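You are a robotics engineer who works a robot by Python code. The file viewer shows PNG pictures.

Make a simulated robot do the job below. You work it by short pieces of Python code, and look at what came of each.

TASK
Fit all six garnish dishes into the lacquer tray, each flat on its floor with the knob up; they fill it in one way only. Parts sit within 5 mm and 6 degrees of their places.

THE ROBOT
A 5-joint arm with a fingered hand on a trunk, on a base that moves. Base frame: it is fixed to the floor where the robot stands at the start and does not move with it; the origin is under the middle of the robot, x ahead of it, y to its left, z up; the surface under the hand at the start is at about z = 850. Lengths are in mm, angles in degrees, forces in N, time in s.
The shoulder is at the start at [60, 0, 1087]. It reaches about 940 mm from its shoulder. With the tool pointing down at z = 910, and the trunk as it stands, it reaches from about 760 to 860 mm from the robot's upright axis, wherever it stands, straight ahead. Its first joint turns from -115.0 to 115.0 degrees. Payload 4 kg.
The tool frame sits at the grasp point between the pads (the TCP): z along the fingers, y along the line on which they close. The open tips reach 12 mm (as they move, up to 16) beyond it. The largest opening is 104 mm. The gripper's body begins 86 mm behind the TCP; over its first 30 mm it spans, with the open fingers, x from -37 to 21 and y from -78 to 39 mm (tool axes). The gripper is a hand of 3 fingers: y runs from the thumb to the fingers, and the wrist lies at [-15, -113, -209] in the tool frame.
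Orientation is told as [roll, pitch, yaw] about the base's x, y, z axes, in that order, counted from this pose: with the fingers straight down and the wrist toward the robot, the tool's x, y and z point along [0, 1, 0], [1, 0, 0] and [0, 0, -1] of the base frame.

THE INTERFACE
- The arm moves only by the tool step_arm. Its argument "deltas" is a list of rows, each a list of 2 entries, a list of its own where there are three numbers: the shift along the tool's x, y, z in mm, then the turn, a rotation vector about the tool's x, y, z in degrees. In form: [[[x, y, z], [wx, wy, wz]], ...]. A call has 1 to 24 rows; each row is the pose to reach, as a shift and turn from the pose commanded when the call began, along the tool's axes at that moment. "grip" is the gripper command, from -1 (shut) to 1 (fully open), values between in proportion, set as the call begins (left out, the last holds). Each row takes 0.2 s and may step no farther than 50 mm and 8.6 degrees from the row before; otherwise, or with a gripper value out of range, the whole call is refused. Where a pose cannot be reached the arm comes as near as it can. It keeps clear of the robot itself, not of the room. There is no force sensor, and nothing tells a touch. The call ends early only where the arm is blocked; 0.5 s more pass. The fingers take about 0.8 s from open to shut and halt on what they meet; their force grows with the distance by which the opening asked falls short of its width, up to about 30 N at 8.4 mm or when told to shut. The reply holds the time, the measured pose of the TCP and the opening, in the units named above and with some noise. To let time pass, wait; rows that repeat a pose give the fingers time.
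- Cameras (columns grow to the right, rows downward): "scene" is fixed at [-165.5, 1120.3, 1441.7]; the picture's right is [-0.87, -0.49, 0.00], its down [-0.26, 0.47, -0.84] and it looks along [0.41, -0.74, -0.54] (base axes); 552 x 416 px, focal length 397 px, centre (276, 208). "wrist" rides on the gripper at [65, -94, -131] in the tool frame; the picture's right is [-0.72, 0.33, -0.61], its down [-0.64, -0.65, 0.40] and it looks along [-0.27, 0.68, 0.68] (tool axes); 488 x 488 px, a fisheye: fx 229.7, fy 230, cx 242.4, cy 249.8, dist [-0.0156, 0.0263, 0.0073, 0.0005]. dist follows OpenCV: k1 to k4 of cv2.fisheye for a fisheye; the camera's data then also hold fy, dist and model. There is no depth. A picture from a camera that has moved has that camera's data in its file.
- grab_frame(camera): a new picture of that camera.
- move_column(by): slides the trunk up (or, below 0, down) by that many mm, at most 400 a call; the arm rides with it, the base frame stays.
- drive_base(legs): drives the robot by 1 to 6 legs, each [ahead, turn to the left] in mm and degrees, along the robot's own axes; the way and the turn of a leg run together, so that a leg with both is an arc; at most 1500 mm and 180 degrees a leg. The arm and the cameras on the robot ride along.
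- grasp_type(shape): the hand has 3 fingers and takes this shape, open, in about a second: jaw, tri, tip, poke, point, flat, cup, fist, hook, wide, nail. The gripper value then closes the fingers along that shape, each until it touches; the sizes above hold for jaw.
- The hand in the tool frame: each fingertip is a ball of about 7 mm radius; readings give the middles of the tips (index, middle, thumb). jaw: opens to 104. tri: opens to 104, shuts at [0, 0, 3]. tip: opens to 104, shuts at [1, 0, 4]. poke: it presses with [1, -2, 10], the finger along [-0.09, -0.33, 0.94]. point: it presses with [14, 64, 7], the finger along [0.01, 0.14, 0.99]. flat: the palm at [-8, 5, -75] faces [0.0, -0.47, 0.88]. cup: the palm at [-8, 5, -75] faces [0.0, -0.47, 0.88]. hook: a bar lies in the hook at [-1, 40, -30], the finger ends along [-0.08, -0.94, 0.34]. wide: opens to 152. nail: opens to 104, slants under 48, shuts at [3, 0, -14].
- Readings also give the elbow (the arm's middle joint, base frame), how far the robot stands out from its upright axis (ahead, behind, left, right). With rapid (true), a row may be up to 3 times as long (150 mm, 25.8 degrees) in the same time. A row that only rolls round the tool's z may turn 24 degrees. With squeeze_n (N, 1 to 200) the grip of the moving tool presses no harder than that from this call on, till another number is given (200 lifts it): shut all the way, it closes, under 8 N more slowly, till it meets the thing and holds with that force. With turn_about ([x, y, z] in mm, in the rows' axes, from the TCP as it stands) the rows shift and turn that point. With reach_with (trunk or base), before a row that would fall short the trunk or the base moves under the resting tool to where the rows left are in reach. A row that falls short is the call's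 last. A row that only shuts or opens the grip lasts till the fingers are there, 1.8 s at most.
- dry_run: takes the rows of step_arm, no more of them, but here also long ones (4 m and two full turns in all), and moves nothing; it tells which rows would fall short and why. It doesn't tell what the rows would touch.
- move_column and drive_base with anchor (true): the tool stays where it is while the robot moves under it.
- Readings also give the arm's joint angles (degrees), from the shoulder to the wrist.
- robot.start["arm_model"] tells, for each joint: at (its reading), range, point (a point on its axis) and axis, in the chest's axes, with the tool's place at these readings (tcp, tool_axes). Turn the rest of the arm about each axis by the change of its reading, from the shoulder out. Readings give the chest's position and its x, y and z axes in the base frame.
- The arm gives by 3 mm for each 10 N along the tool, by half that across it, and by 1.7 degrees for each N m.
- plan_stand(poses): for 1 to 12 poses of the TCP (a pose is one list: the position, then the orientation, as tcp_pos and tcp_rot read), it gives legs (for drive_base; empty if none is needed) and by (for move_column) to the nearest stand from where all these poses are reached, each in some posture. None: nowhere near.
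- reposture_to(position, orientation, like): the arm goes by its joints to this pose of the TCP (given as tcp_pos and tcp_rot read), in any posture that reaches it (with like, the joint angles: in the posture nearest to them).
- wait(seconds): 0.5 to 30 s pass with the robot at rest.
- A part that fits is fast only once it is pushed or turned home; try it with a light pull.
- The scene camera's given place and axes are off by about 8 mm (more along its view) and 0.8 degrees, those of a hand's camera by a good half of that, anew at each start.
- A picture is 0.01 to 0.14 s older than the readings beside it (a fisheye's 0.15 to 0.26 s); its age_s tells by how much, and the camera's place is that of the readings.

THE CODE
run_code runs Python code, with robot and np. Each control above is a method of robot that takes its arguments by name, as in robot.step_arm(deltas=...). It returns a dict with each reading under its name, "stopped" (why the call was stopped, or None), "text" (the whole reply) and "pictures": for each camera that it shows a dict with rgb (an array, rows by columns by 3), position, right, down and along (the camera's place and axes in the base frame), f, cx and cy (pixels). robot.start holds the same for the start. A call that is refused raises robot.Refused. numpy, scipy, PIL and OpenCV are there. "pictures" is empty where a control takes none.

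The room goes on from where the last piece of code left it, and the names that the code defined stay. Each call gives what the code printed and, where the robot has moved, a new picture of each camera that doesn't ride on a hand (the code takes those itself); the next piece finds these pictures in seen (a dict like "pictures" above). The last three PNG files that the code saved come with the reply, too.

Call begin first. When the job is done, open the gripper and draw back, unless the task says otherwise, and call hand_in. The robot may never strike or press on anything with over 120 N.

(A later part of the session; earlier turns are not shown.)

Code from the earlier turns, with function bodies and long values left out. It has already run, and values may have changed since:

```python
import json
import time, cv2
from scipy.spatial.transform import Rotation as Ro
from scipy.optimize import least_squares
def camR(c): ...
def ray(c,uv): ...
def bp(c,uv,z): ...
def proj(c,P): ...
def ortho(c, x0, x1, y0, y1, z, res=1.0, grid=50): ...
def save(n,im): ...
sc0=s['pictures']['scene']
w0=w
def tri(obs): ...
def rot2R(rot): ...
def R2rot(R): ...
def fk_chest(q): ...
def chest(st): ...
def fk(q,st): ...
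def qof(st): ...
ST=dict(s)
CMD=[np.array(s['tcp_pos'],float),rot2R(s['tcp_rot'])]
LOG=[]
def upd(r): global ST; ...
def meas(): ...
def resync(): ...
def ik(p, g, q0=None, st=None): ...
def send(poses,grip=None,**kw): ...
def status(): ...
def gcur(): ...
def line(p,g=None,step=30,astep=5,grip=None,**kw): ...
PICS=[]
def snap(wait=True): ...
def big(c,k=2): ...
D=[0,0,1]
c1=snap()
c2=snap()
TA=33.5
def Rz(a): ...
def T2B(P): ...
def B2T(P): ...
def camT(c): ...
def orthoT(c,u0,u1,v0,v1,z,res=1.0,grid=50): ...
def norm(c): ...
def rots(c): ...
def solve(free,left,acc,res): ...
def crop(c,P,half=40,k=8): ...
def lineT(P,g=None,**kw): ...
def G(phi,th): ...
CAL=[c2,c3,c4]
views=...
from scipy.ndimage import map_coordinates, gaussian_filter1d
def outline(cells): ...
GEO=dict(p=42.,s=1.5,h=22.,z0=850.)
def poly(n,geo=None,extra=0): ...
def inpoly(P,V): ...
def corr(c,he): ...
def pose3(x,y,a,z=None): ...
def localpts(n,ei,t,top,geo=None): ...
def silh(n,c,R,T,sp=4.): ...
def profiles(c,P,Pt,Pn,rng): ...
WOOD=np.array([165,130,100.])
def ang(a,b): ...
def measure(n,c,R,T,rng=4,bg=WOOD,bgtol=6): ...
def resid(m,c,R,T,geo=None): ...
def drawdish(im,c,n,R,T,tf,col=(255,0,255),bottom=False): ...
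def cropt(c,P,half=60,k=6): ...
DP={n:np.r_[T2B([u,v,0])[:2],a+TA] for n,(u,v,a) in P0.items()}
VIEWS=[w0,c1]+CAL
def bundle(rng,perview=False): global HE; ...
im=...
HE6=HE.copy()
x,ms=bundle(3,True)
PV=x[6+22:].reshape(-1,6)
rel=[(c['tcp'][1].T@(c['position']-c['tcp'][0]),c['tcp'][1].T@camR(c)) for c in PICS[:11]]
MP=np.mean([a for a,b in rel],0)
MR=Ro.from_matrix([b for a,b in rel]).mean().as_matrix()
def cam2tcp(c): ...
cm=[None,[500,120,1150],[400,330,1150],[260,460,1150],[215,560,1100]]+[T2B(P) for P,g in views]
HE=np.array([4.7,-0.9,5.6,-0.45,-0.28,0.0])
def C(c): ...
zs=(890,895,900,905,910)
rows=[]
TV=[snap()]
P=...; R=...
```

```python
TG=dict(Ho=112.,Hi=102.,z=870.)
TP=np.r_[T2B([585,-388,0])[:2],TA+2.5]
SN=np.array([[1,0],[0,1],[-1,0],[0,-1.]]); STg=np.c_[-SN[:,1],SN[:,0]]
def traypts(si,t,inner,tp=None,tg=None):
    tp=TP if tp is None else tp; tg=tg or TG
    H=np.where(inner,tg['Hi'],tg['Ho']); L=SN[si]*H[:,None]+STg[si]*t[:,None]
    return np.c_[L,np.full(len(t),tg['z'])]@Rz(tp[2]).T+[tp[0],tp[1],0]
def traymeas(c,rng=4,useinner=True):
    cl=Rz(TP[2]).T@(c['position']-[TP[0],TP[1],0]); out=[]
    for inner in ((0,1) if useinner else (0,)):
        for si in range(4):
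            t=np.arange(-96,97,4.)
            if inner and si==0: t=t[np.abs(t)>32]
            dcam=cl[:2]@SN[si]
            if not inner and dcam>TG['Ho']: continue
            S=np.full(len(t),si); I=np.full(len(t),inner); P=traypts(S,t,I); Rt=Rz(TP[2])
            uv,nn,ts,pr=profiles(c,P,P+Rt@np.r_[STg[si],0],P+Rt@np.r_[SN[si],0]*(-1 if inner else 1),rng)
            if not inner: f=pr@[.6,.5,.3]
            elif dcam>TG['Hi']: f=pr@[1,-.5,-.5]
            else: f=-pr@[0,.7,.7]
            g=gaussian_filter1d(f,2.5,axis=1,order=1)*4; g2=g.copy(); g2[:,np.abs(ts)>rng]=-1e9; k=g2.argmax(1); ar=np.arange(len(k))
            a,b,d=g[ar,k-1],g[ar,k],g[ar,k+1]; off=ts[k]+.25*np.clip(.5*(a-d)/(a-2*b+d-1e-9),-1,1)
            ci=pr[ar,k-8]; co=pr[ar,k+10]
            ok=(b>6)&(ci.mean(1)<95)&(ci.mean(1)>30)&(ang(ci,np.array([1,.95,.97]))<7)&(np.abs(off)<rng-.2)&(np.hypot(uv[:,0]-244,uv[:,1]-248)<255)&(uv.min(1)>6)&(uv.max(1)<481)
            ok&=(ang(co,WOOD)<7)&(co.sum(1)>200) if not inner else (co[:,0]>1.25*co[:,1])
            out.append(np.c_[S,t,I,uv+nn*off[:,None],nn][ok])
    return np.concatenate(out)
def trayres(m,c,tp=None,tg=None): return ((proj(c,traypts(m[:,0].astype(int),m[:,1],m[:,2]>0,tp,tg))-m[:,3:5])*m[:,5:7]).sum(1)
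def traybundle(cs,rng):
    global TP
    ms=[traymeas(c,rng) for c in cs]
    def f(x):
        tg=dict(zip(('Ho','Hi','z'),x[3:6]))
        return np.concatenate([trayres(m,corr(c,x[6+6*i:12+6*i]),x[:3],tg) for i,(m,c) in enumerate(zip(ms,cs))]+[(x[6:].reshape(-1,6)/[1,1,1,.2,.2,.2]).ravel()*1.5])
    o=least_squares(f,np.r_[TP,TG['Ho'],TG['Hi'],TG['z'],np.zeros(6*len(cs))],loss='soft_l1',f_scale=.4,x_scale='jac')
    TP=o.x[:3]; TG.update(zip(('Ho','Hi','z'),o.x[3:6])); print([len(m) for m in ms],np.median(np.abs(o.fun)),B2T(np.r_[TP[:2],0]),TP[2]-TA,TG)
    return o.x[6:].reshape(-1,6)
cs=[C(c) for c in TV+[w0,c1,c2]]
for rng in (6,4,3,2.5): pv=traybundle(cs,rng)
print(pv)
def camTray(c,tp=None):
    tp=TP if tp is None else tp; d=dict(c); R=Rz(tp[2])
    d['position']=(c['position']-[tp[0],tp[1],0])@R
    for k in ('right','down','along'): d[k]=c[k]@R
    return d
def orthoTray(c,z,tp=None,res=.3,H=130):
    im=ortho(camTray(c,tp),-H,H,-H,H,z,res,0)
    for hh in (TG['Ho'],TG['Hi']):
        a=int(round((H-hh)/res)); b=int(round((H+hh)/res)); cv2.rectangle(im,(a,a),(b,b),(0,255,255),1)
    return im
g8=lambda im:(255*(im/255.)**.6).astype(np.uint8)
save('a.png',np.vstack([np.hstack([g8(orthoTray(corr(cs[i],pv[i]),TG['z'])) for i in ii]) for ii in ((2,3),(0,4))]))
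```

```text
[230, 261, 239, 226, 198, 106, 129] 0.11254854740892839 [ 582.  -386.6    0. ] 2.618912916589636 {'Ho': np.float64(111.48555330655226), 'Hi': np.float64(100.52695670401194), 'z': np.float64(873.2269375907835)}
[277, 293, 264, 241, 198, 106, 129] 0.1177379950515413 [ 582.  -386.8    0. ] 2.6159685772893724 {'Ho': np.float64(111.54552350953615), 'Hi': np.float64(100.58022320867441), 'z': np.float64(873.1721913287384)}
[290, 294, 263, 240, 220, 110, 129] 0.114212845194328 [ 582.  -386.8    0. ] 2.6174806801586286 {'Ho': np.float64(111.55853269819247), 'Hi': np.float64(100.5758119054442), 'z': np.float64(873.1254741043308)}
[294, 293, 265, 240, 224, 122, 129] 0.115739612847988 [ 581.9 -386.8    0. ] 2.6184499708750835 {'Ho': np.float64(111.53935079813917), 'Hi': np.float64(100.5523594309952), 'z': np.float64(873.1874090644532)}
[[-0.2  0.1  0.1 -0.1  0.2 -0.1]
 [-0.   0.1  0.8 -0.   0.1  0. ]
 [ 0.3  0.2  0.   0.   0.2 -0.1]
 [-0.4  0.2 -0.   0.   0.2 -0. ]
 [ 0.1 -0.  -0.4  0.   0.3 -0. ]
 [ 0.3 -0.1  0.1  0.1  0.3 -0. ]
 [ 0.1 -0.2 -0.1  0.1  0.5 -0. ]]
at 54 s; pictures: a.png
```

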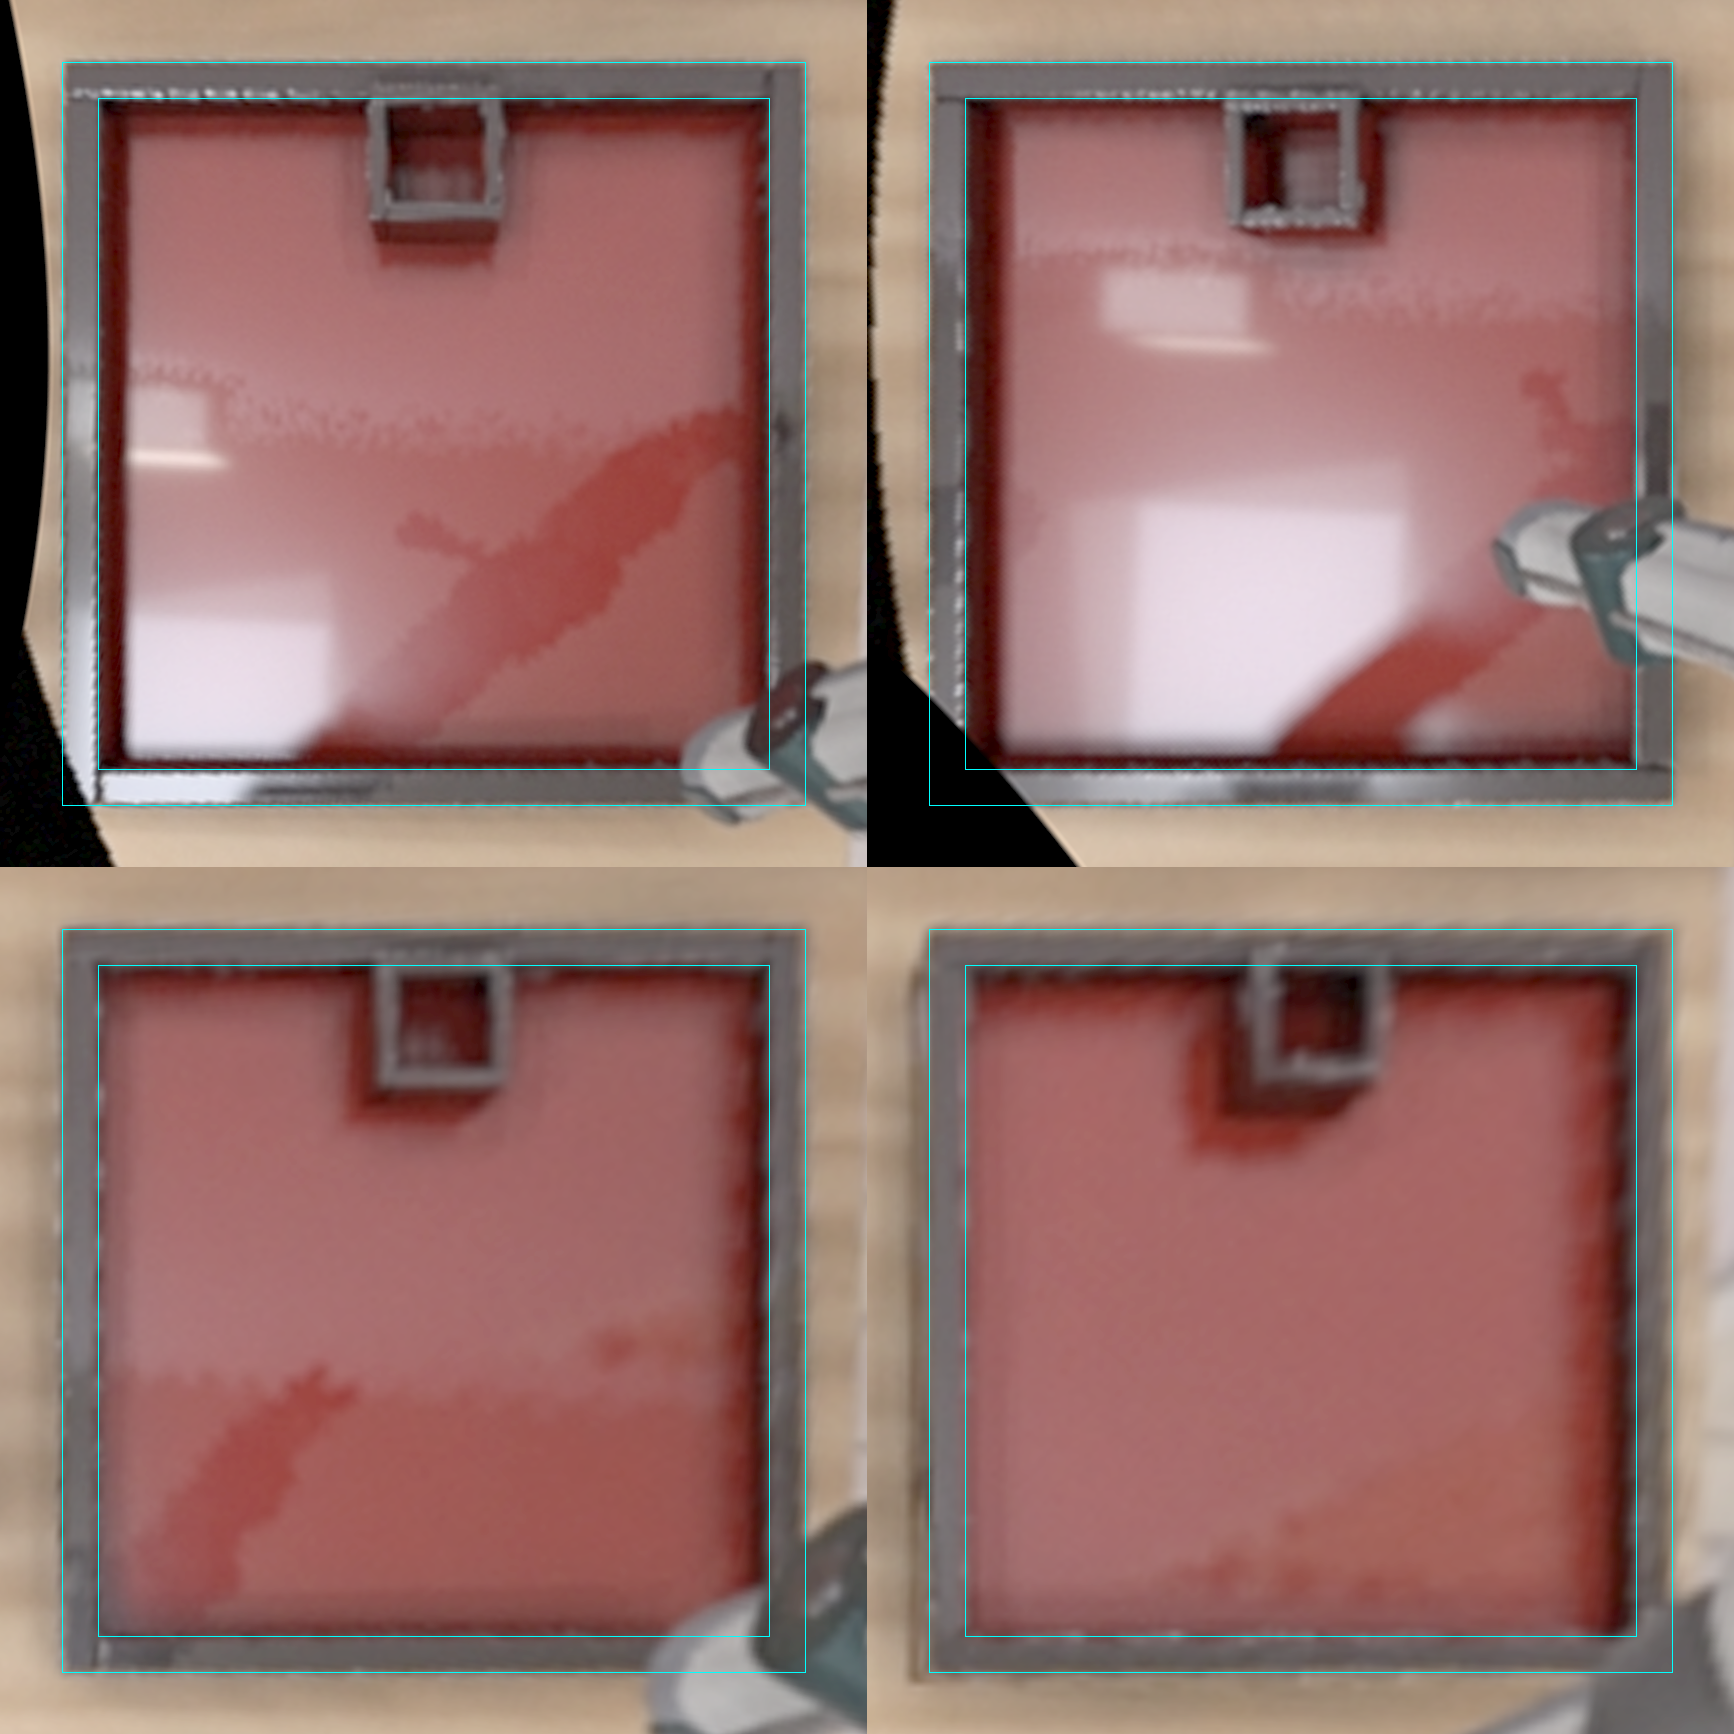

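```python
ALL=VIEWS+TV
def joint(rng):
    global HE,TP
    ms=[];mt=[]
    for vi,c in enumerate(ALL):
        cc=corr(C(c),PVA[vi])
        for n in DP:
            m=measure(n,cc,*pose3(*DP[n]),rng)
            if m is not None and len(m['ei'])>8: ms.append((vi,m))
        if vi in (0,1,2) or vi>=len(VIEWS): mt.append((vi,traymeas(cc,rng)))
    names=list(DP)
    def f(x):
        he=x[:6]; geo=dict(zip(('p','s','h','z0'),x[6:10])); tp=x[28:31]; tg=dict(zip(('Ho','Hi','z'),x[31:34]))
        cs=[corr(corr(c,he),x[34+6*i:40+6*i]) for i,c in enumerate(ALL)]
        r=[resid(m,cs[vi],*pose3(*x[10+3*names.index(m['n']):][:3],geo['z0']),geo) for vi,m in ms]+[trayres(m,cs[vi],tp,tg) for vi,m in mt]
        r=np.concatenate(r); r=np.sign(r)*np.sqrt(2*.16*(np.sqrt(1+r*r/.16)-1))
        return np.r_[r,(x[34:].reshape(-1,6)/[.9,.9,.9,.15,.15,.15]).ravel()*.9,he[:6]/[3,3,3,.4,.4,.4]*.9]
    x0=np.r_[HE,[GEO[k] for k in ('p','s','h','z0')],np.concatenate([DP[n] for n in names]),TP,TG['Ho'],TG['Hi'],TG['z'],PVA.ravel()]
    o=least_squares(f,x0,x_scale='jac',max_nfev=20); x=o.x
    HE=x[:6]; GEO.update(zip(('p','s','h','z0'),x[6:10])); TP=x[28:31]; TG.update(zip(('Ho','Hi','z'),x[31:34])); PVA[:]=x[34:].reshape(-1,6)
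    for i,n in enumerate(names): DP[n]=x[10+3*i:13+3*i]
    print('HE',np.round(HE,2).tolist(),{k:round(float(v),2) for k,v in {**GEO,**TG}.items()},B2T(np.r_[TP[:2],0]),TP[2]-TA)
PVA=np.zeros((len(ALL),6))
joint(3.5); joint(2.5)
for n in DP: print(n,B2T(np.r_[DP[n][:2],0])[:2],round(DP[n][2]-TA,1))
rows=[]
for n,vs in (('B',(5,6,11)),('T',(2,7,9)),('O',(5,7,10)),('G',(1,2,9)),('Y',(1,6,9)),('W',(0,1,12))):
    rows.append(np.vstack([ortho(camTray(corr(C(ALL[v]),PVA[v]),DP[n]),-30,30,-30,30,892,0.2,10) for v in vs]))
save('a.png',np.hstack(rows))
```

```text
HE [4.53, -0.83, 3.21, -0.28, -0.05, -0.19] {'p': 39.93, 's': 1.64, 'h': 17.54, 'z0': 855.5, 'Ho': 112.15, 'Hi': 101.09, 'z': 872.72} [ 581.8 -386.7    0. ] 2.820443456867345
HE [4.56, -0.82, 3.18, -0.29, -0.05, -0.21] {'p': 39.94, 's': 1.64, 'h': 17.43, 'z0': 855.61, 'Ho': 112.12, 'Hi': 101.04, 'z': 872.89} [ 581.6 -386.7    0. ] 2.8337240535531976
B [526.5 601.1] 12.0
T [519.1 217.3] 193.1
O [499.7 423.4] -71.3
G [655.4  78.4] 13.7
Y [519.1  79.5] -2.9
W [ 656.3 -181.8] -103.6
at 54 s; pictures: a.png
```

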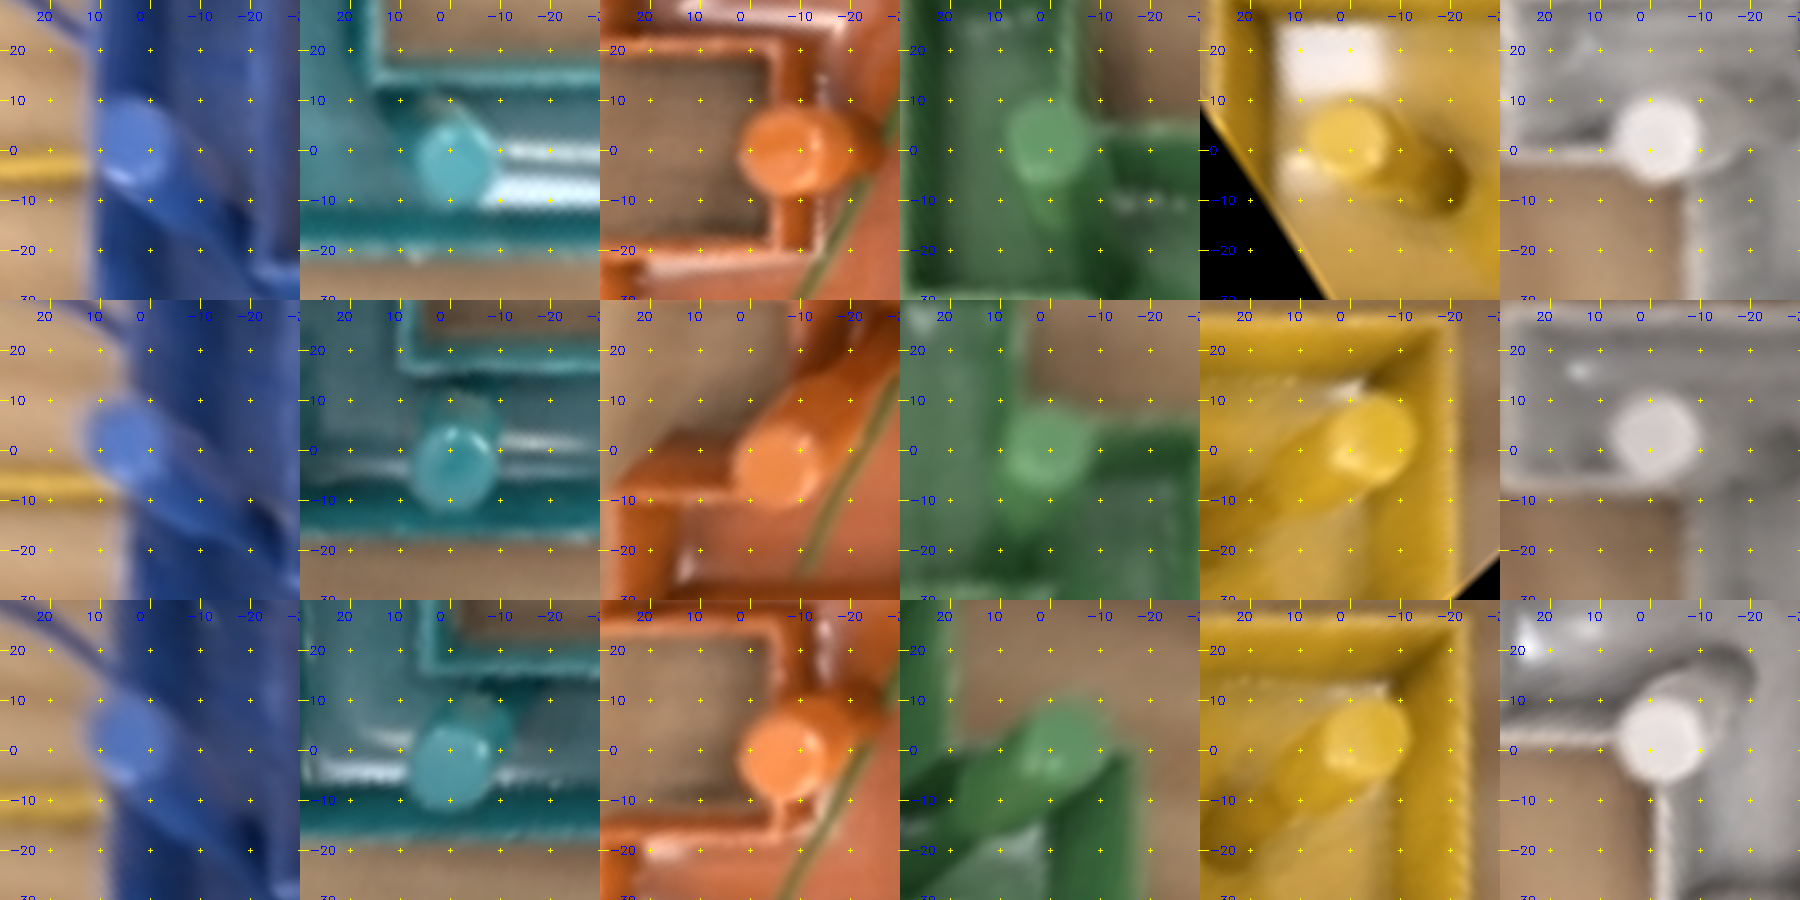

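```python
import re
def dry_tips(d):
    t=robot.dry_run(deltas=[[d,[0,0,0]]])['text']; return np.array(json.loads(re.search(r'base frame\): (\[\[.*\]\])',t).group(1)))
def getcmd():
    a=dry_tips([0,0,0]); ex=(dry_tips([1000,0,0])-a).mean(0); ey=(dry_tips([0,1000,0])-a).mean(0)
    R=np.stack([ex,ey,np.cross(ex,ey)/1000],1); U,_,V=np.linalg.svd(R); R=U@V
    return (a-np.array(ST['fingertips'])@R.T).mean(0),R
def sync(show=False):
    p,R=getcmd()
    if show: print('cmd diff',p-CMD[0],np.round(Ro.from_matrix(R@CMD[1].T).as_rotvec(degrees=True),2).tolist())
    CMD[0],CMD[1]=p,R
t0=time.time(); sync(True); print(time.time()-t0)
def baseT():
    x,y,h=ST['robot x, y, heading']; p=B2T([x,y,0]); return np.array([p[0],p[1],(h-TA+180)%360-180])
def shoulderT():
    cp,cR=chest(ST); return B2T(cp+cR@[60,0,0])
def polar(alpha,r,z):
    S=shoulderT(); return np.array([S[0]+r*np.cos(np.radians(alpha)),S[1]+r*np.sin(np.radians(alpha)),z])
def curpolar():
    d=B2T(CMD[0])-shoulderT(); return np.degrees(np.arctan2(d[1],d[0])),np.hypot(d[0],d[1]),CMD[0][2]
def swing(alpha,r=None,z=None,g=None,astep=4,step=35,**kw):
    a0,r0,z0=curpolar(); r=r0 if r is None else r; z=z0 if z is None else z
    g0=gcur(); g=g0 if g is None else np.array(g,float)/np.linalg.norm(g)
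    n=int(max(1,np.ceil(abs(alpha-a0)/astep),np.ceil(np.sqrt((r-r0)**2+(z-z0)**2+(np.radians(alpha-a0)*max(r,r0))**2)/step),np.ceil(ang(g0,g)/2)))
    q=qof(ST); poses=[]
    for i in range(1,n+1):
        t=i/n; pp=T2B(polar(a0+(alpha-a0)*t,r0+(r-r0)*t,z0+(z-z0)*t)); q,R,e=ik(pp,g0+(g-g0)*t,q)
        if e>1: raise RuntimeError(f'no ik {q} {e}')
        poses.append((pp,R))
    return send(poses,**kw)
def drive(legs):
    r=upd(robot.drive_base(legs=[[float(a),float(b)] for a,b in legs])); sync()
    print('drove',np.round(legs,1).tolist(),'->',baseT(),r['stopped'],r['stands out'])
    if r['stopped']: print(r['text']); raise RuntimeError('base stopped')
lineT([560,-480,1150],D); swing(-93,430,1160); status(); cA=snap()
drive([[48,0]]); status(); drive([[0,123.5]]); status(); print(ST['text']); cB=snap()
save('a.png',np.hstack([big(cA),big(cB)]))
```

```text
cmd diff [-0.2  1.4 -0.5] [0.02, 0.02, -0.01]
1.3077878952026367
t 59.9 tcp [ 278.5 -369.7 1161.2] rot [  0.1   0.1 -61.5] err [0.3 0.6 1.2] [ 0.1 -0.   0. ] w 103.5 q [ 61.4 -12.3 117.4  38.    0.1] base [-0.3, -0.9, 0.0] chestz 1087.5
drove [[48, 0]] -> [ 39.4 -27.  -33.4] None [320.0, 286.0, 326.0, 446.0]
t 61.3 tcp [ 323.9 -370.1 1160.6] rot [  0.1   0.  -61.5] err [-1.9 -0.4 -0.1] [-0.  -0.1  0.1] w 103.5 q [ 61.5 -12.3 117.4  38.    0. ] base [47.8, -0.8, 0.1] chestz 1087.0
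drove [[0.0, 123.5]] -> [ 38.6 -21.5  89.2] None [321.0, 286.0, 326.0, 447.0]
t 66.7 tcp [ 210.3  433.4 1160.7] rot [ 0.   0.2 61.1] err [0.2 0.  0.7] [-0.1  0.1 -0. ] w 103.5 q [ 61.6 -12.4 117.5  37.9  -0.1] base [44.0, 3.4, 122.7] chestz 1087.8
clock: 66.7
tcp_pos: [210.3, 433.4, 1160.7]
tcp_rot: [0.0, 0.2, 61.1]
grip_width: 103.5
shape: jaw
fingertips: [[6.0, 58.1, 2.8], [-10.8, 59.6, 4.2], [-0.1, -59.1, 1.0]]
joint angles: [61.6, -12.4, 0.0, 117.5, 0.0, 37.9, -0.1]
elbow: [-1.7, 18.5, 1427.6]
trunk travel left (down, up): [-600.0, 390.0]
robot x, y, heading: [44.0, 3.4, 122.7]
stands out: [321.0, 286.0, 326.0, 447.0]
chest position: [47.5, -0.3, 1087.8]
chest axes: [[-0.54, 0.8417, 0.0], [-0.8417, -0.54, 0.0], [0.0, 0.0, 1.0]]
at 67 s; pictures: scene, a.png
```

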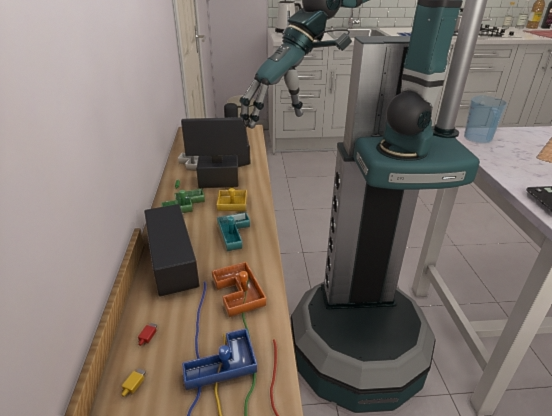

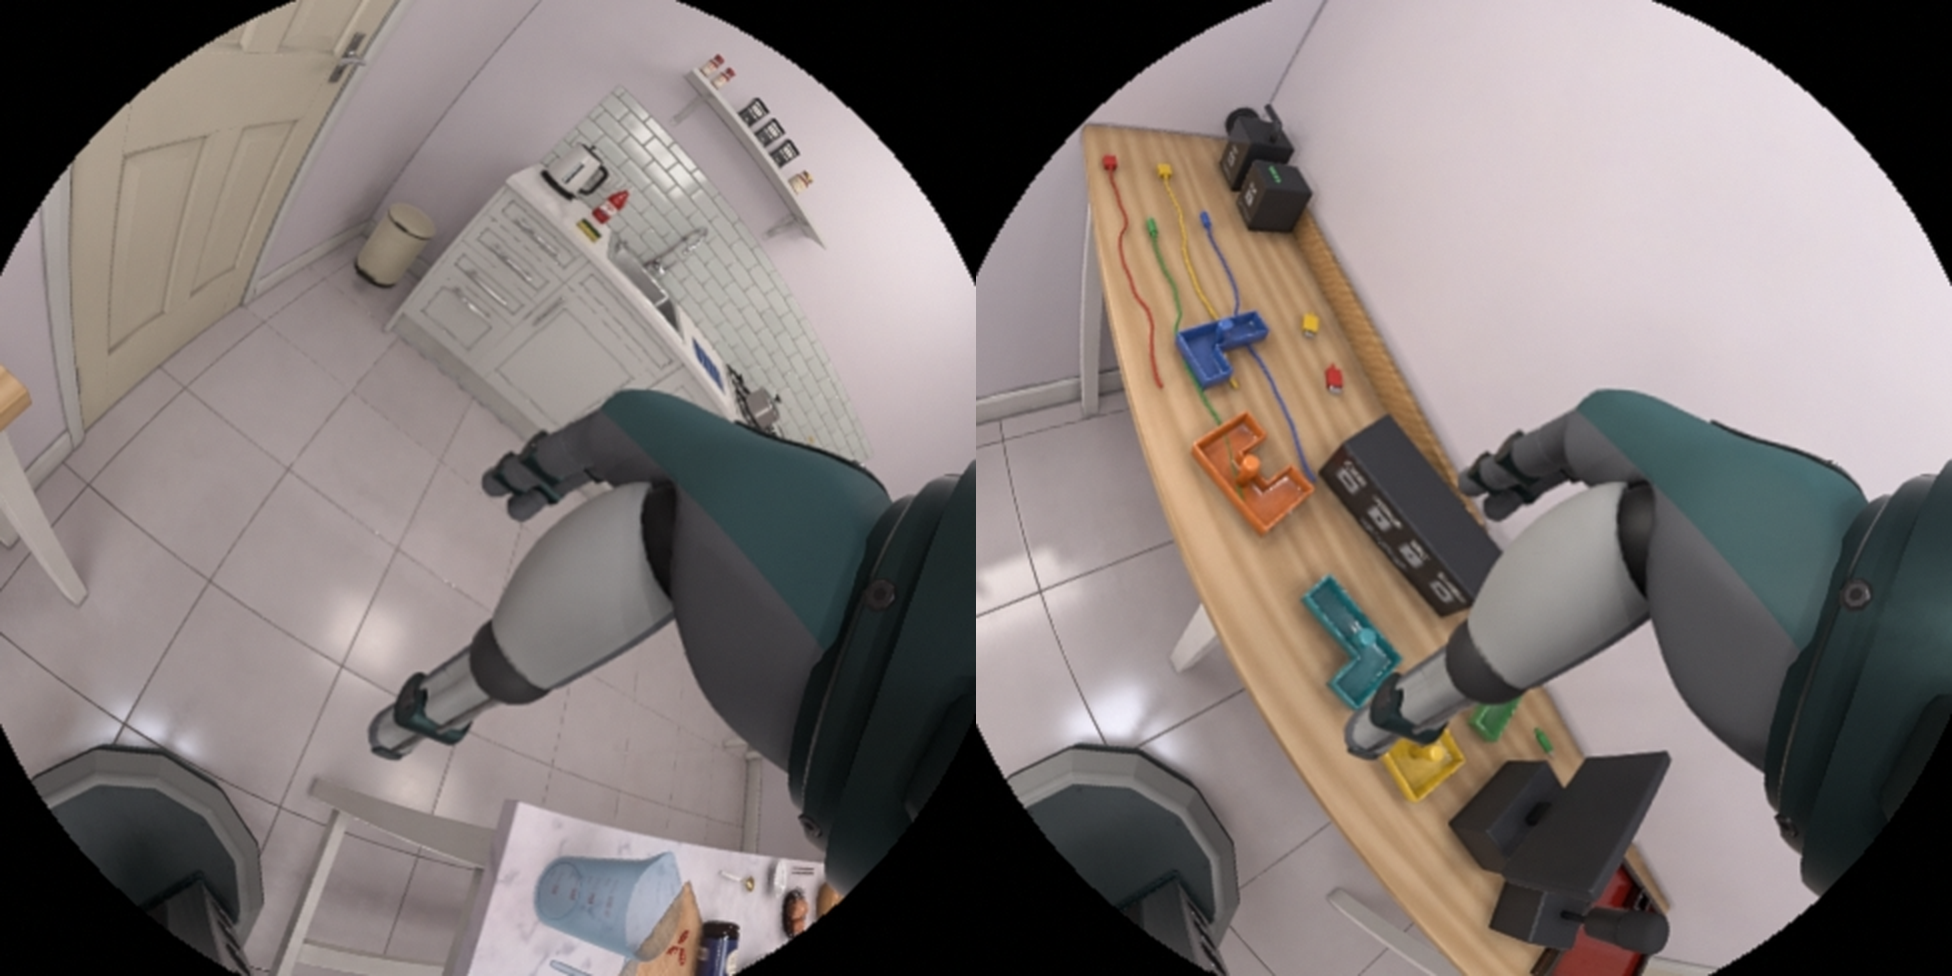

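```python
a=C(cA); b=C(cB)
print('back table far foot',B2T(bp(a,[(318/2,780/2),(310/2,795/2)],0)),'front table right foot',B2T(bp(a,[(82/2,603/2)],0)))
print('door frame foot',B2T(bp(a,[(80/2,443/2),(248/2,305/2)],0)))
print('left wall foot',B2T(bp(b,[((1000-976)/2,420/2),((1088-976)/2,413/2)],0)),'mid legs',B2T(bp(b,[((1178-976)/2,670/2),((1332-976)/2,897/2)],0)))
print('table left corner',B2T(bp(b,[((1088-976)/2,126/2)],855)))
print('back table corner',tri([(a,(507/2,800/2)),(seen['scene'],(437,127))]),B2T(bp(a,[(507/2,800/2),(455/2,970/2)],790)))
def locate(n,c,p0=None,z=None,bg=WOOD,bgtol=6,rngs=(7,4,2.5)):
    p=np.array(DP[n] if p0 is None else p0,float)
    for rng in rngs:
        m=measure(n,c,*pose3(*p,z),rng,bg,bgtol)
        if m is None or len(m['ei'])<12: return None,0,0
        o=least_squares(lambda x:resid(m,c,*pose3(*x,z)),p,loss='soft_l1',f_scale=.4); p=o.x
    return p,len(m['ei']),np.median(np.abs(o.fun))
for n in 'BOT':
    p,k,e=locate(n,b); print(n,p-DP[n],k,e)
```

```text
back table far foot [[-350.6 -390.4    0. ]
 [-345.7 -341.1    0. ]] front table right foot [[ 424.7 -469.8    0. ]]
door frame foot [[  731.8  -810.7     0. ]
 [  721.5 -1656.5     0. ]]
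left wall foot [[ 176.5 1149.2    0. ]
 [ 447.3 1098.9    0. ]] mid legs [[ 437.5  300.6    0. ]
 [ 441.9 -466.6    0. ]]
table left corner [[ 415.2 1145.3  855. ]]
back table corner (array([  13.4, -509.1,  867.2]), [1.2, 1.2]) [[-334.5 -441.9  790. ]
 [-331.8 -197.1  790. ]]
B [ 0.1  1.7 -0.7] 69 0.17481876927373524
O [ 0.1  0.8 -0.1] 92 0.13249797662248491
T [-0.1  1.7  0.4] 74 0.2405988946513962
at 67 s; pictures: none, as the robot has not moved
```

```python
def baseT():
    cp,cR=chest(ST); p=B2T(cp); h=np.degrees(np.arctan2(cR[1,0],cR[0,0])); return np.array([p[0],p[1],(h-TA+180)%360-180])
wrap=lambda a:(a+180)%360-180
def goto(u,v,maxleg=500,tol=6,utol=12):
    # straight legs, ahead or backwards, whichever needs the smaller turn
    for it in range(8):
        b=baseT(); d=np.array([u,v])-b[:2]; hd=np.array([np.cos(np.radians(b[2])),np.sin(np.radians(b[2]))]); al=d@hd; lat=hd[0]*d[1]-hd[1]*d[0]
        if abs(al)<tol and (abs(lat)<utol or it>0): break
        legs=[]
        if abs(lat)>utol*.6 and abs(al)>120:
            legs.append([0,np.degrees(np.arctan(lat/al))]); al=np.sign(al)*np.linalg.norm(d)
        legs.append([np.clip(al,-maxleg,maxleg),0]); drive(legs)
def turnto(h):
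    d=wrap(h-baseT()[2])
    if abs(d)>.7: drive([[0,d]])
KN={'B':(0,1.5),'T':(-1.5,0),'O':(0,-8.5),'G':(0,0),'Y':(0,0),'W':(2,-2)}
def knob(n,p=None):
    p=DP[n] if p is None else p; return np.r_[p[:2],0]+Rz(p[2])@np.r_[KN[n],0]
goto(40,-125)
swing(18,470,1160,grip=-0.1); print(ST['fingertips'],ST['grip_width'])
K=knob('Y'); line([K[0],K[1],1000],D); line([K[0],K[1],945],D); c=snap(); status()
p,k,e=locate('Y',C(c)); print(p-DP['Y'],k,e, ST['fingertips'])
im=big(c,3); drawdish(im,C(c),'Y',*pose3(*p),lambda uv:uv*3+1)
P,R=cam2tcp(c)
for f in ST['fingertips']:
    uv=proj(C(c),P+R@f)[0]*3+1; rr=7/np.linalg.norm(P+R@f-C(c)['position'])*230*3; cv2.circle(im,(int(uv[0]),int(uv[1])),int(rr),(255,0,0),1)
save('a.png',im)
```

```text
drove [[-98.5, 0.0]] -> [  39.2 -125.    89.3] None [320.0, 286.0, 326.0, 446.0]
[[6.4, 28.8, 3.8], [-10.8, 30.2, 4.3], [0.0, -31.9, 2.5]] 47.5
t 73.3 tcp [389.3 353.6 946.8] rot [-0.2  0.2 48.7] err [0.3 0.8 1.8] [-0.3 -0.   0.3] w 46.9 q [ 74.5  16.1 123.6   3.4  -0.4] base [98.6, -82.0, 122.7] chestz 1087.4
Traceback (most recent call last):
  File "code19", line 23, in <module>
    p,k,e=locate('Y',C(c)); print(p-DP['Y'],k,e, ST['fingertips'])
                                  ~^~~~~~~~
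TypeError: unsupported operand type(s) for -: 'NoneType' and 'float'
at 73 s; pictures: scene
```

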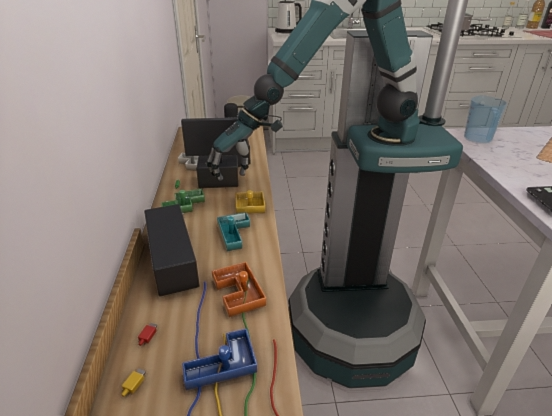

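```python
im=big(c,3); drawdish(im,C(c),'Y',*pose3(*DP['Y']),lambda uv:uv*3+1)
P,R=cam2tcp(c)
for f in ST['fingertips']:
    uv=proj(C(c),P+R@f)[0]*3+1; rr=7/np.linalg.norm(P+R@f-C(c)['position'])*230*3; cv2.circle(im,(int(uv[0]),int(uv[1])),int(rr),(255,0,0),1)
save('a.png',im)
save('b.png',np.hstack([crop(sc0,T2B([520,79,870]),70,6),crop(seen['scene'],T2B([520,79,870]),70,6)]))
for l in LOG[-6:]: print(B2T(l['tcp_pos']))
print(ST['text'])
```

```text
[ 414.7  245.2 1160.7]
[ 412.4  148.6 1161.5]
[ 487.4   81.5 1159.6]
[ 517.1   79.3 1000.3]
[520.   79.9 946.6]
[519.8  80.  946.8]
clock: 73.3
tcp_pos: [389.3, 353.6, 946.8]
tcp_rot: [-0.2, 0.2, 48.7]
grip_width: 46.9
shape: jaw
fingertips: [[6.1, 30.4, 4.2], [-10.8, 30.2, 4.3], [-0.4, -30.9, 3.1]]
joint angles: [74.5, 16.1, 0.0, 123.6, 0.0, 3.4, -0.4]
elbow: [155.7, 65.1, 1405.2]
trunk travel left (down, up): [-600.0, 390.0]
robot x, y, heading: [98.6, -82.0, 122.7]
stands out: [286.0, 286.0, 326.0, 546.0]
chest position: [100.9, -81.9, 1087.4]
chest axes: [[-0.542, 0.8404, 0.0], [-0.8404, -0.542, 0.0], [0.0, 0.0, 1.0]]
at 73 s; pictures: a.png, b.png
```

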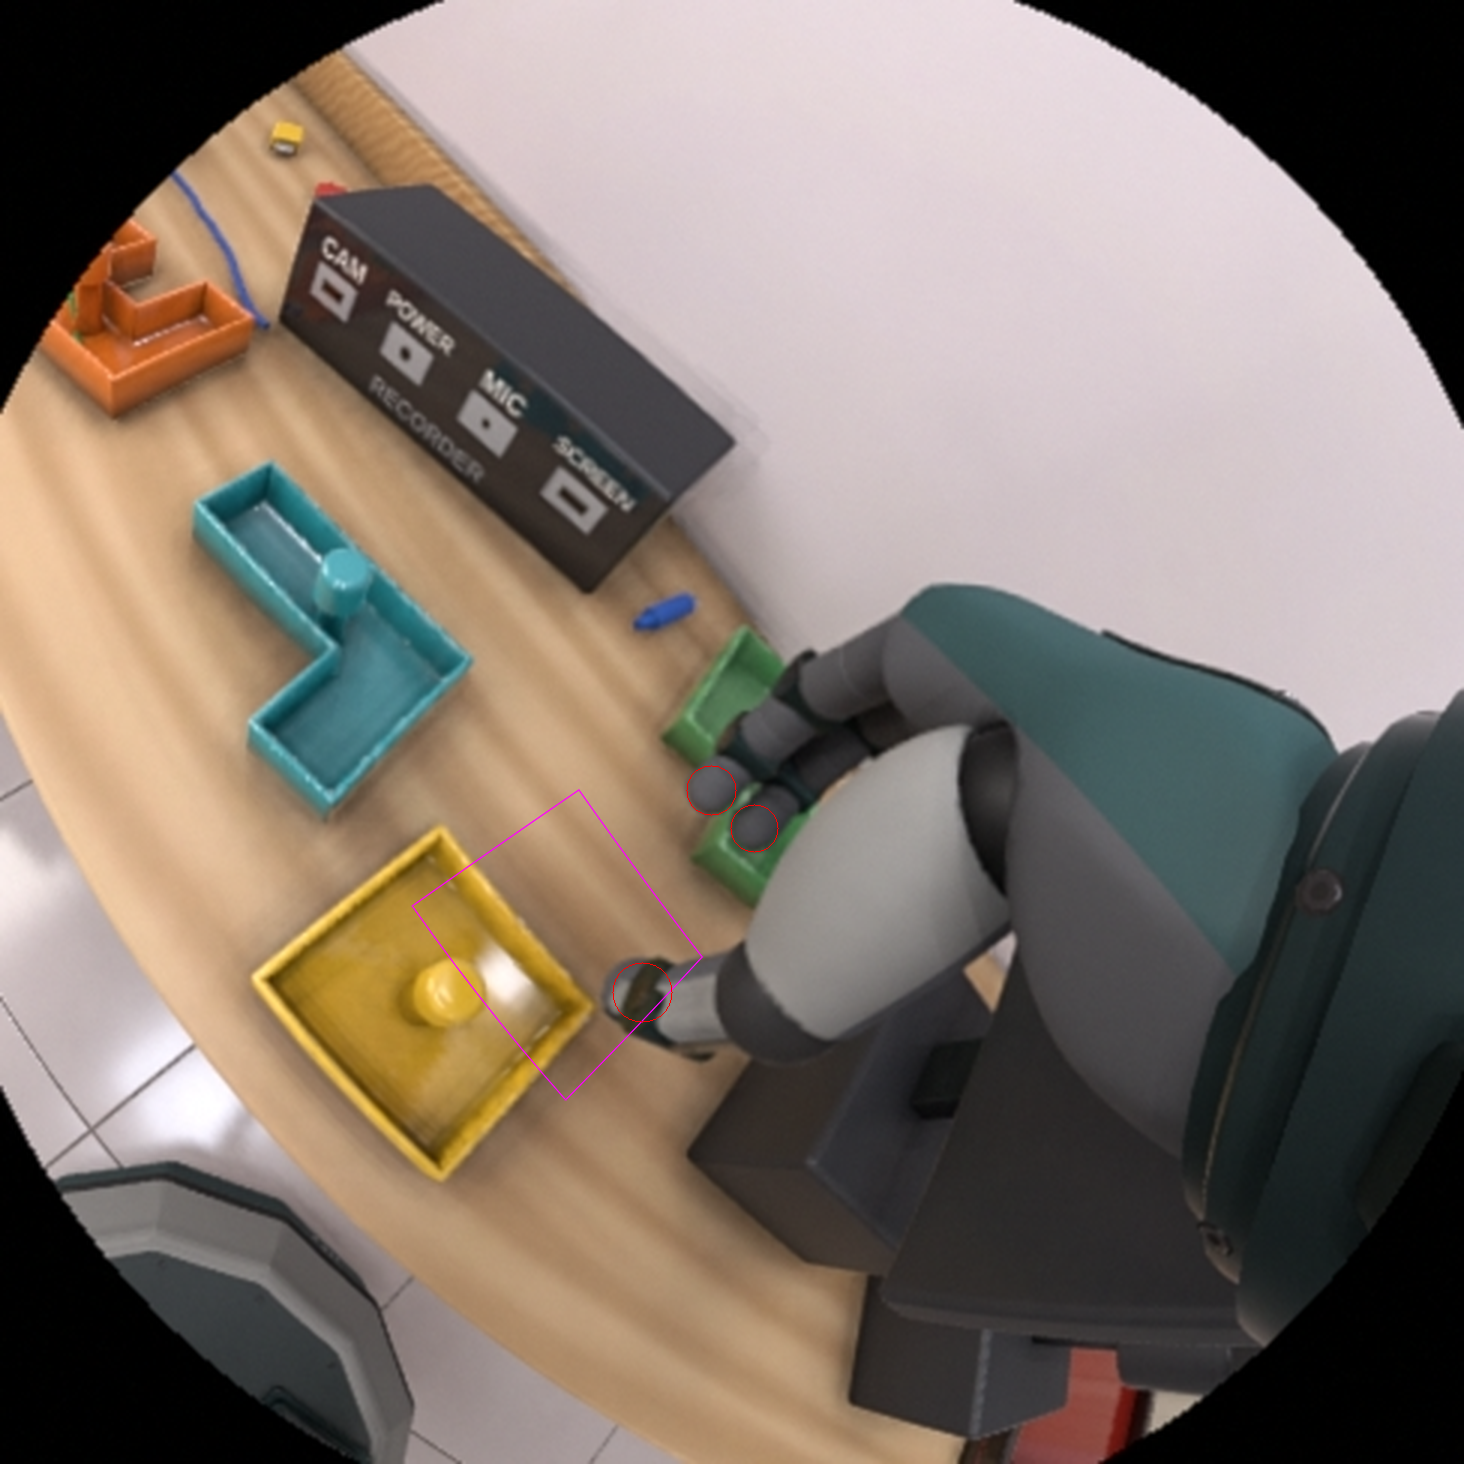

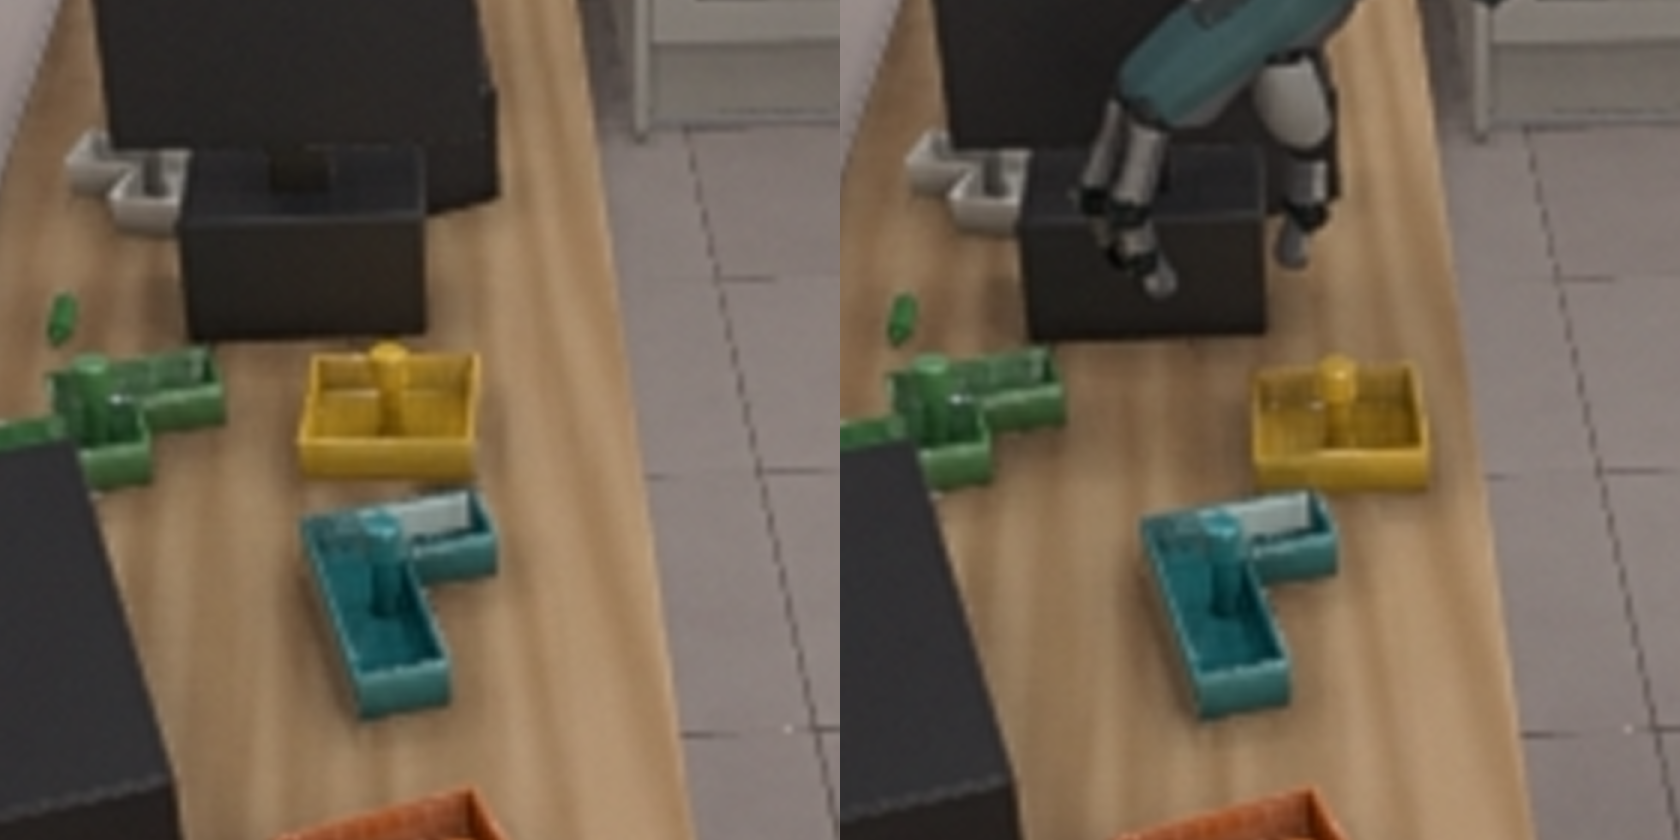

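```python
p0=np.r_[bp(C(c),[(447/3,990/3)],896)[0][:2],DP['Y'][2]]
p,k,e=locate('Y',C(c),p0,rngs=(10,7,4,2.5)); print(B2T(np.r_[p[:2],0]),p[2]-TA,k,e); DP['Y']=p
p,k,e=locate('T',C(c)); print(p-DP['T'],k,e)
K=knob('Y'); print(ik([K[0],K[1],888],D)[0])
line([K[0],K[1],935],D); c=snap(); status()
def overlay(c,n,p,z=None,half=75,k=6):
    cc=C(c); R,T=pose3(*p,z); im,tf=cropt(cc,T+[0,0,20],half,k); drawdish(im,cc,n,R,T,tf)
    a=np.linspace(0,2*np.pi,24); Kp=knob(n,p); uv=tf(proj(cc,np.c_[Kp[0]+8.5*np.cos(a),Kp[1]+8.5*np.sin(a),np.full(24,T[2]+40)]))
    cv2.polylines(im,[(uv*16).astype(np.int32)],True,(255,0,255),1,cv2.LINE_AA,4); return im
p,k,e=locate('Y',C(c)); print(p-DP['Y'],k,e)
save('a.png',overlay(c,'Y',p))
```

```text
[469.2  94.6   0. ] 2.1680397850937467 70 0.26449620720745326
[-1.9  0.9  0.2] 85 0.17398178463667474
[ 70.9  19.4 133.2  -9.7  -0. ]
t 74.6 tcp [340.  337.3 935.5] rot [-0.1  0.1 51.9] err [ 0.9 -0.6  0.5] [-0.1 -0.   0. ] w 46.9 q [ 71.   12.2 132.2  -1.2  -0.2] base [98.6, -82.0, 122.7] chestz 1087.4
[ 1.1 -0.3  0.2] 59 0.41519323418067977
at 75 s; pictures: scene, a.png
```

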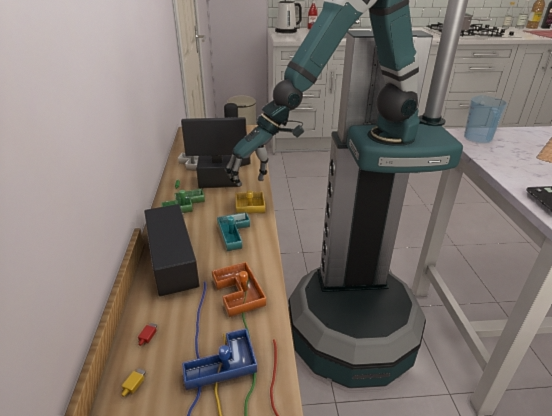

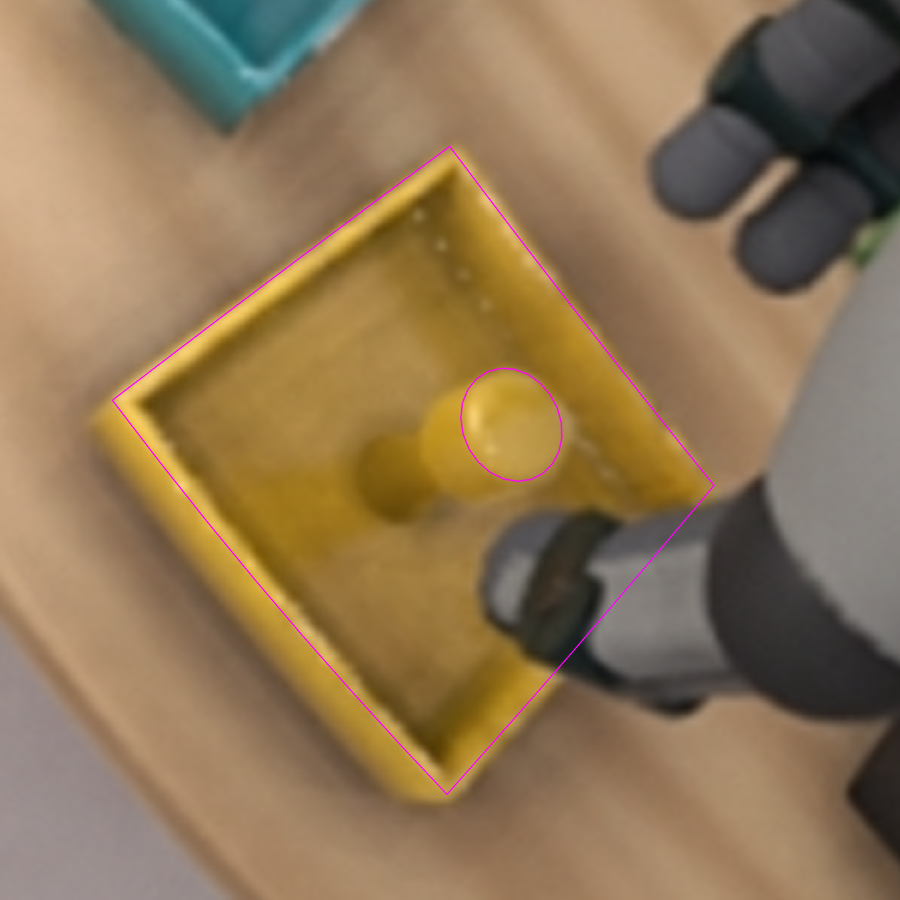

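```python
KOFF=np.array([-2.,1.,0])
def nudge(d,g=None,**kw): return line(CMD[0]+np.array(d,float),g,**kw)
def graspto(n,p,z,step=15):
    K=knob(n,p); tgt=np.r_[(K-CMD[1]@KOFF)[:2],z]; line(tgt,step=step); return tgt
def knoberr(n,c,p):
    P,R=cam2tcp(c); K=knob(n,p); K[2]=P[2]; return R.T@(K-P)-KOFF
DP['Y']=p
graspto('Y',p,894); c=snap(); status()
p,k,e=locate('Y',C(c)); print(p-DP['Y'],k,e,'knob err (tool)',knoberr('Y',c,p),cam2tcp(c)[0])
save('a.png',overlay(c,'Y',p)); 
```

```text
t 76.0 tcp [337.4 336.8 892.5] rot [ 0.   0.1 52. ] err [-0.5 -1.2 -1.5] [-0.1  0.1 -0. ] w 46.9 q [ 70.9  18.5 133.2  -8.7  -0.1] base [98.6, -82.0, 122.7] chestz 1087.4
[-0.5  0.2 -0.2] 47 0.2546775878255361 knob err (tool) [1.4 0.4 0. ] [338.3 337.1 892. ]
at 76 s; pictures: scene, a.png
```

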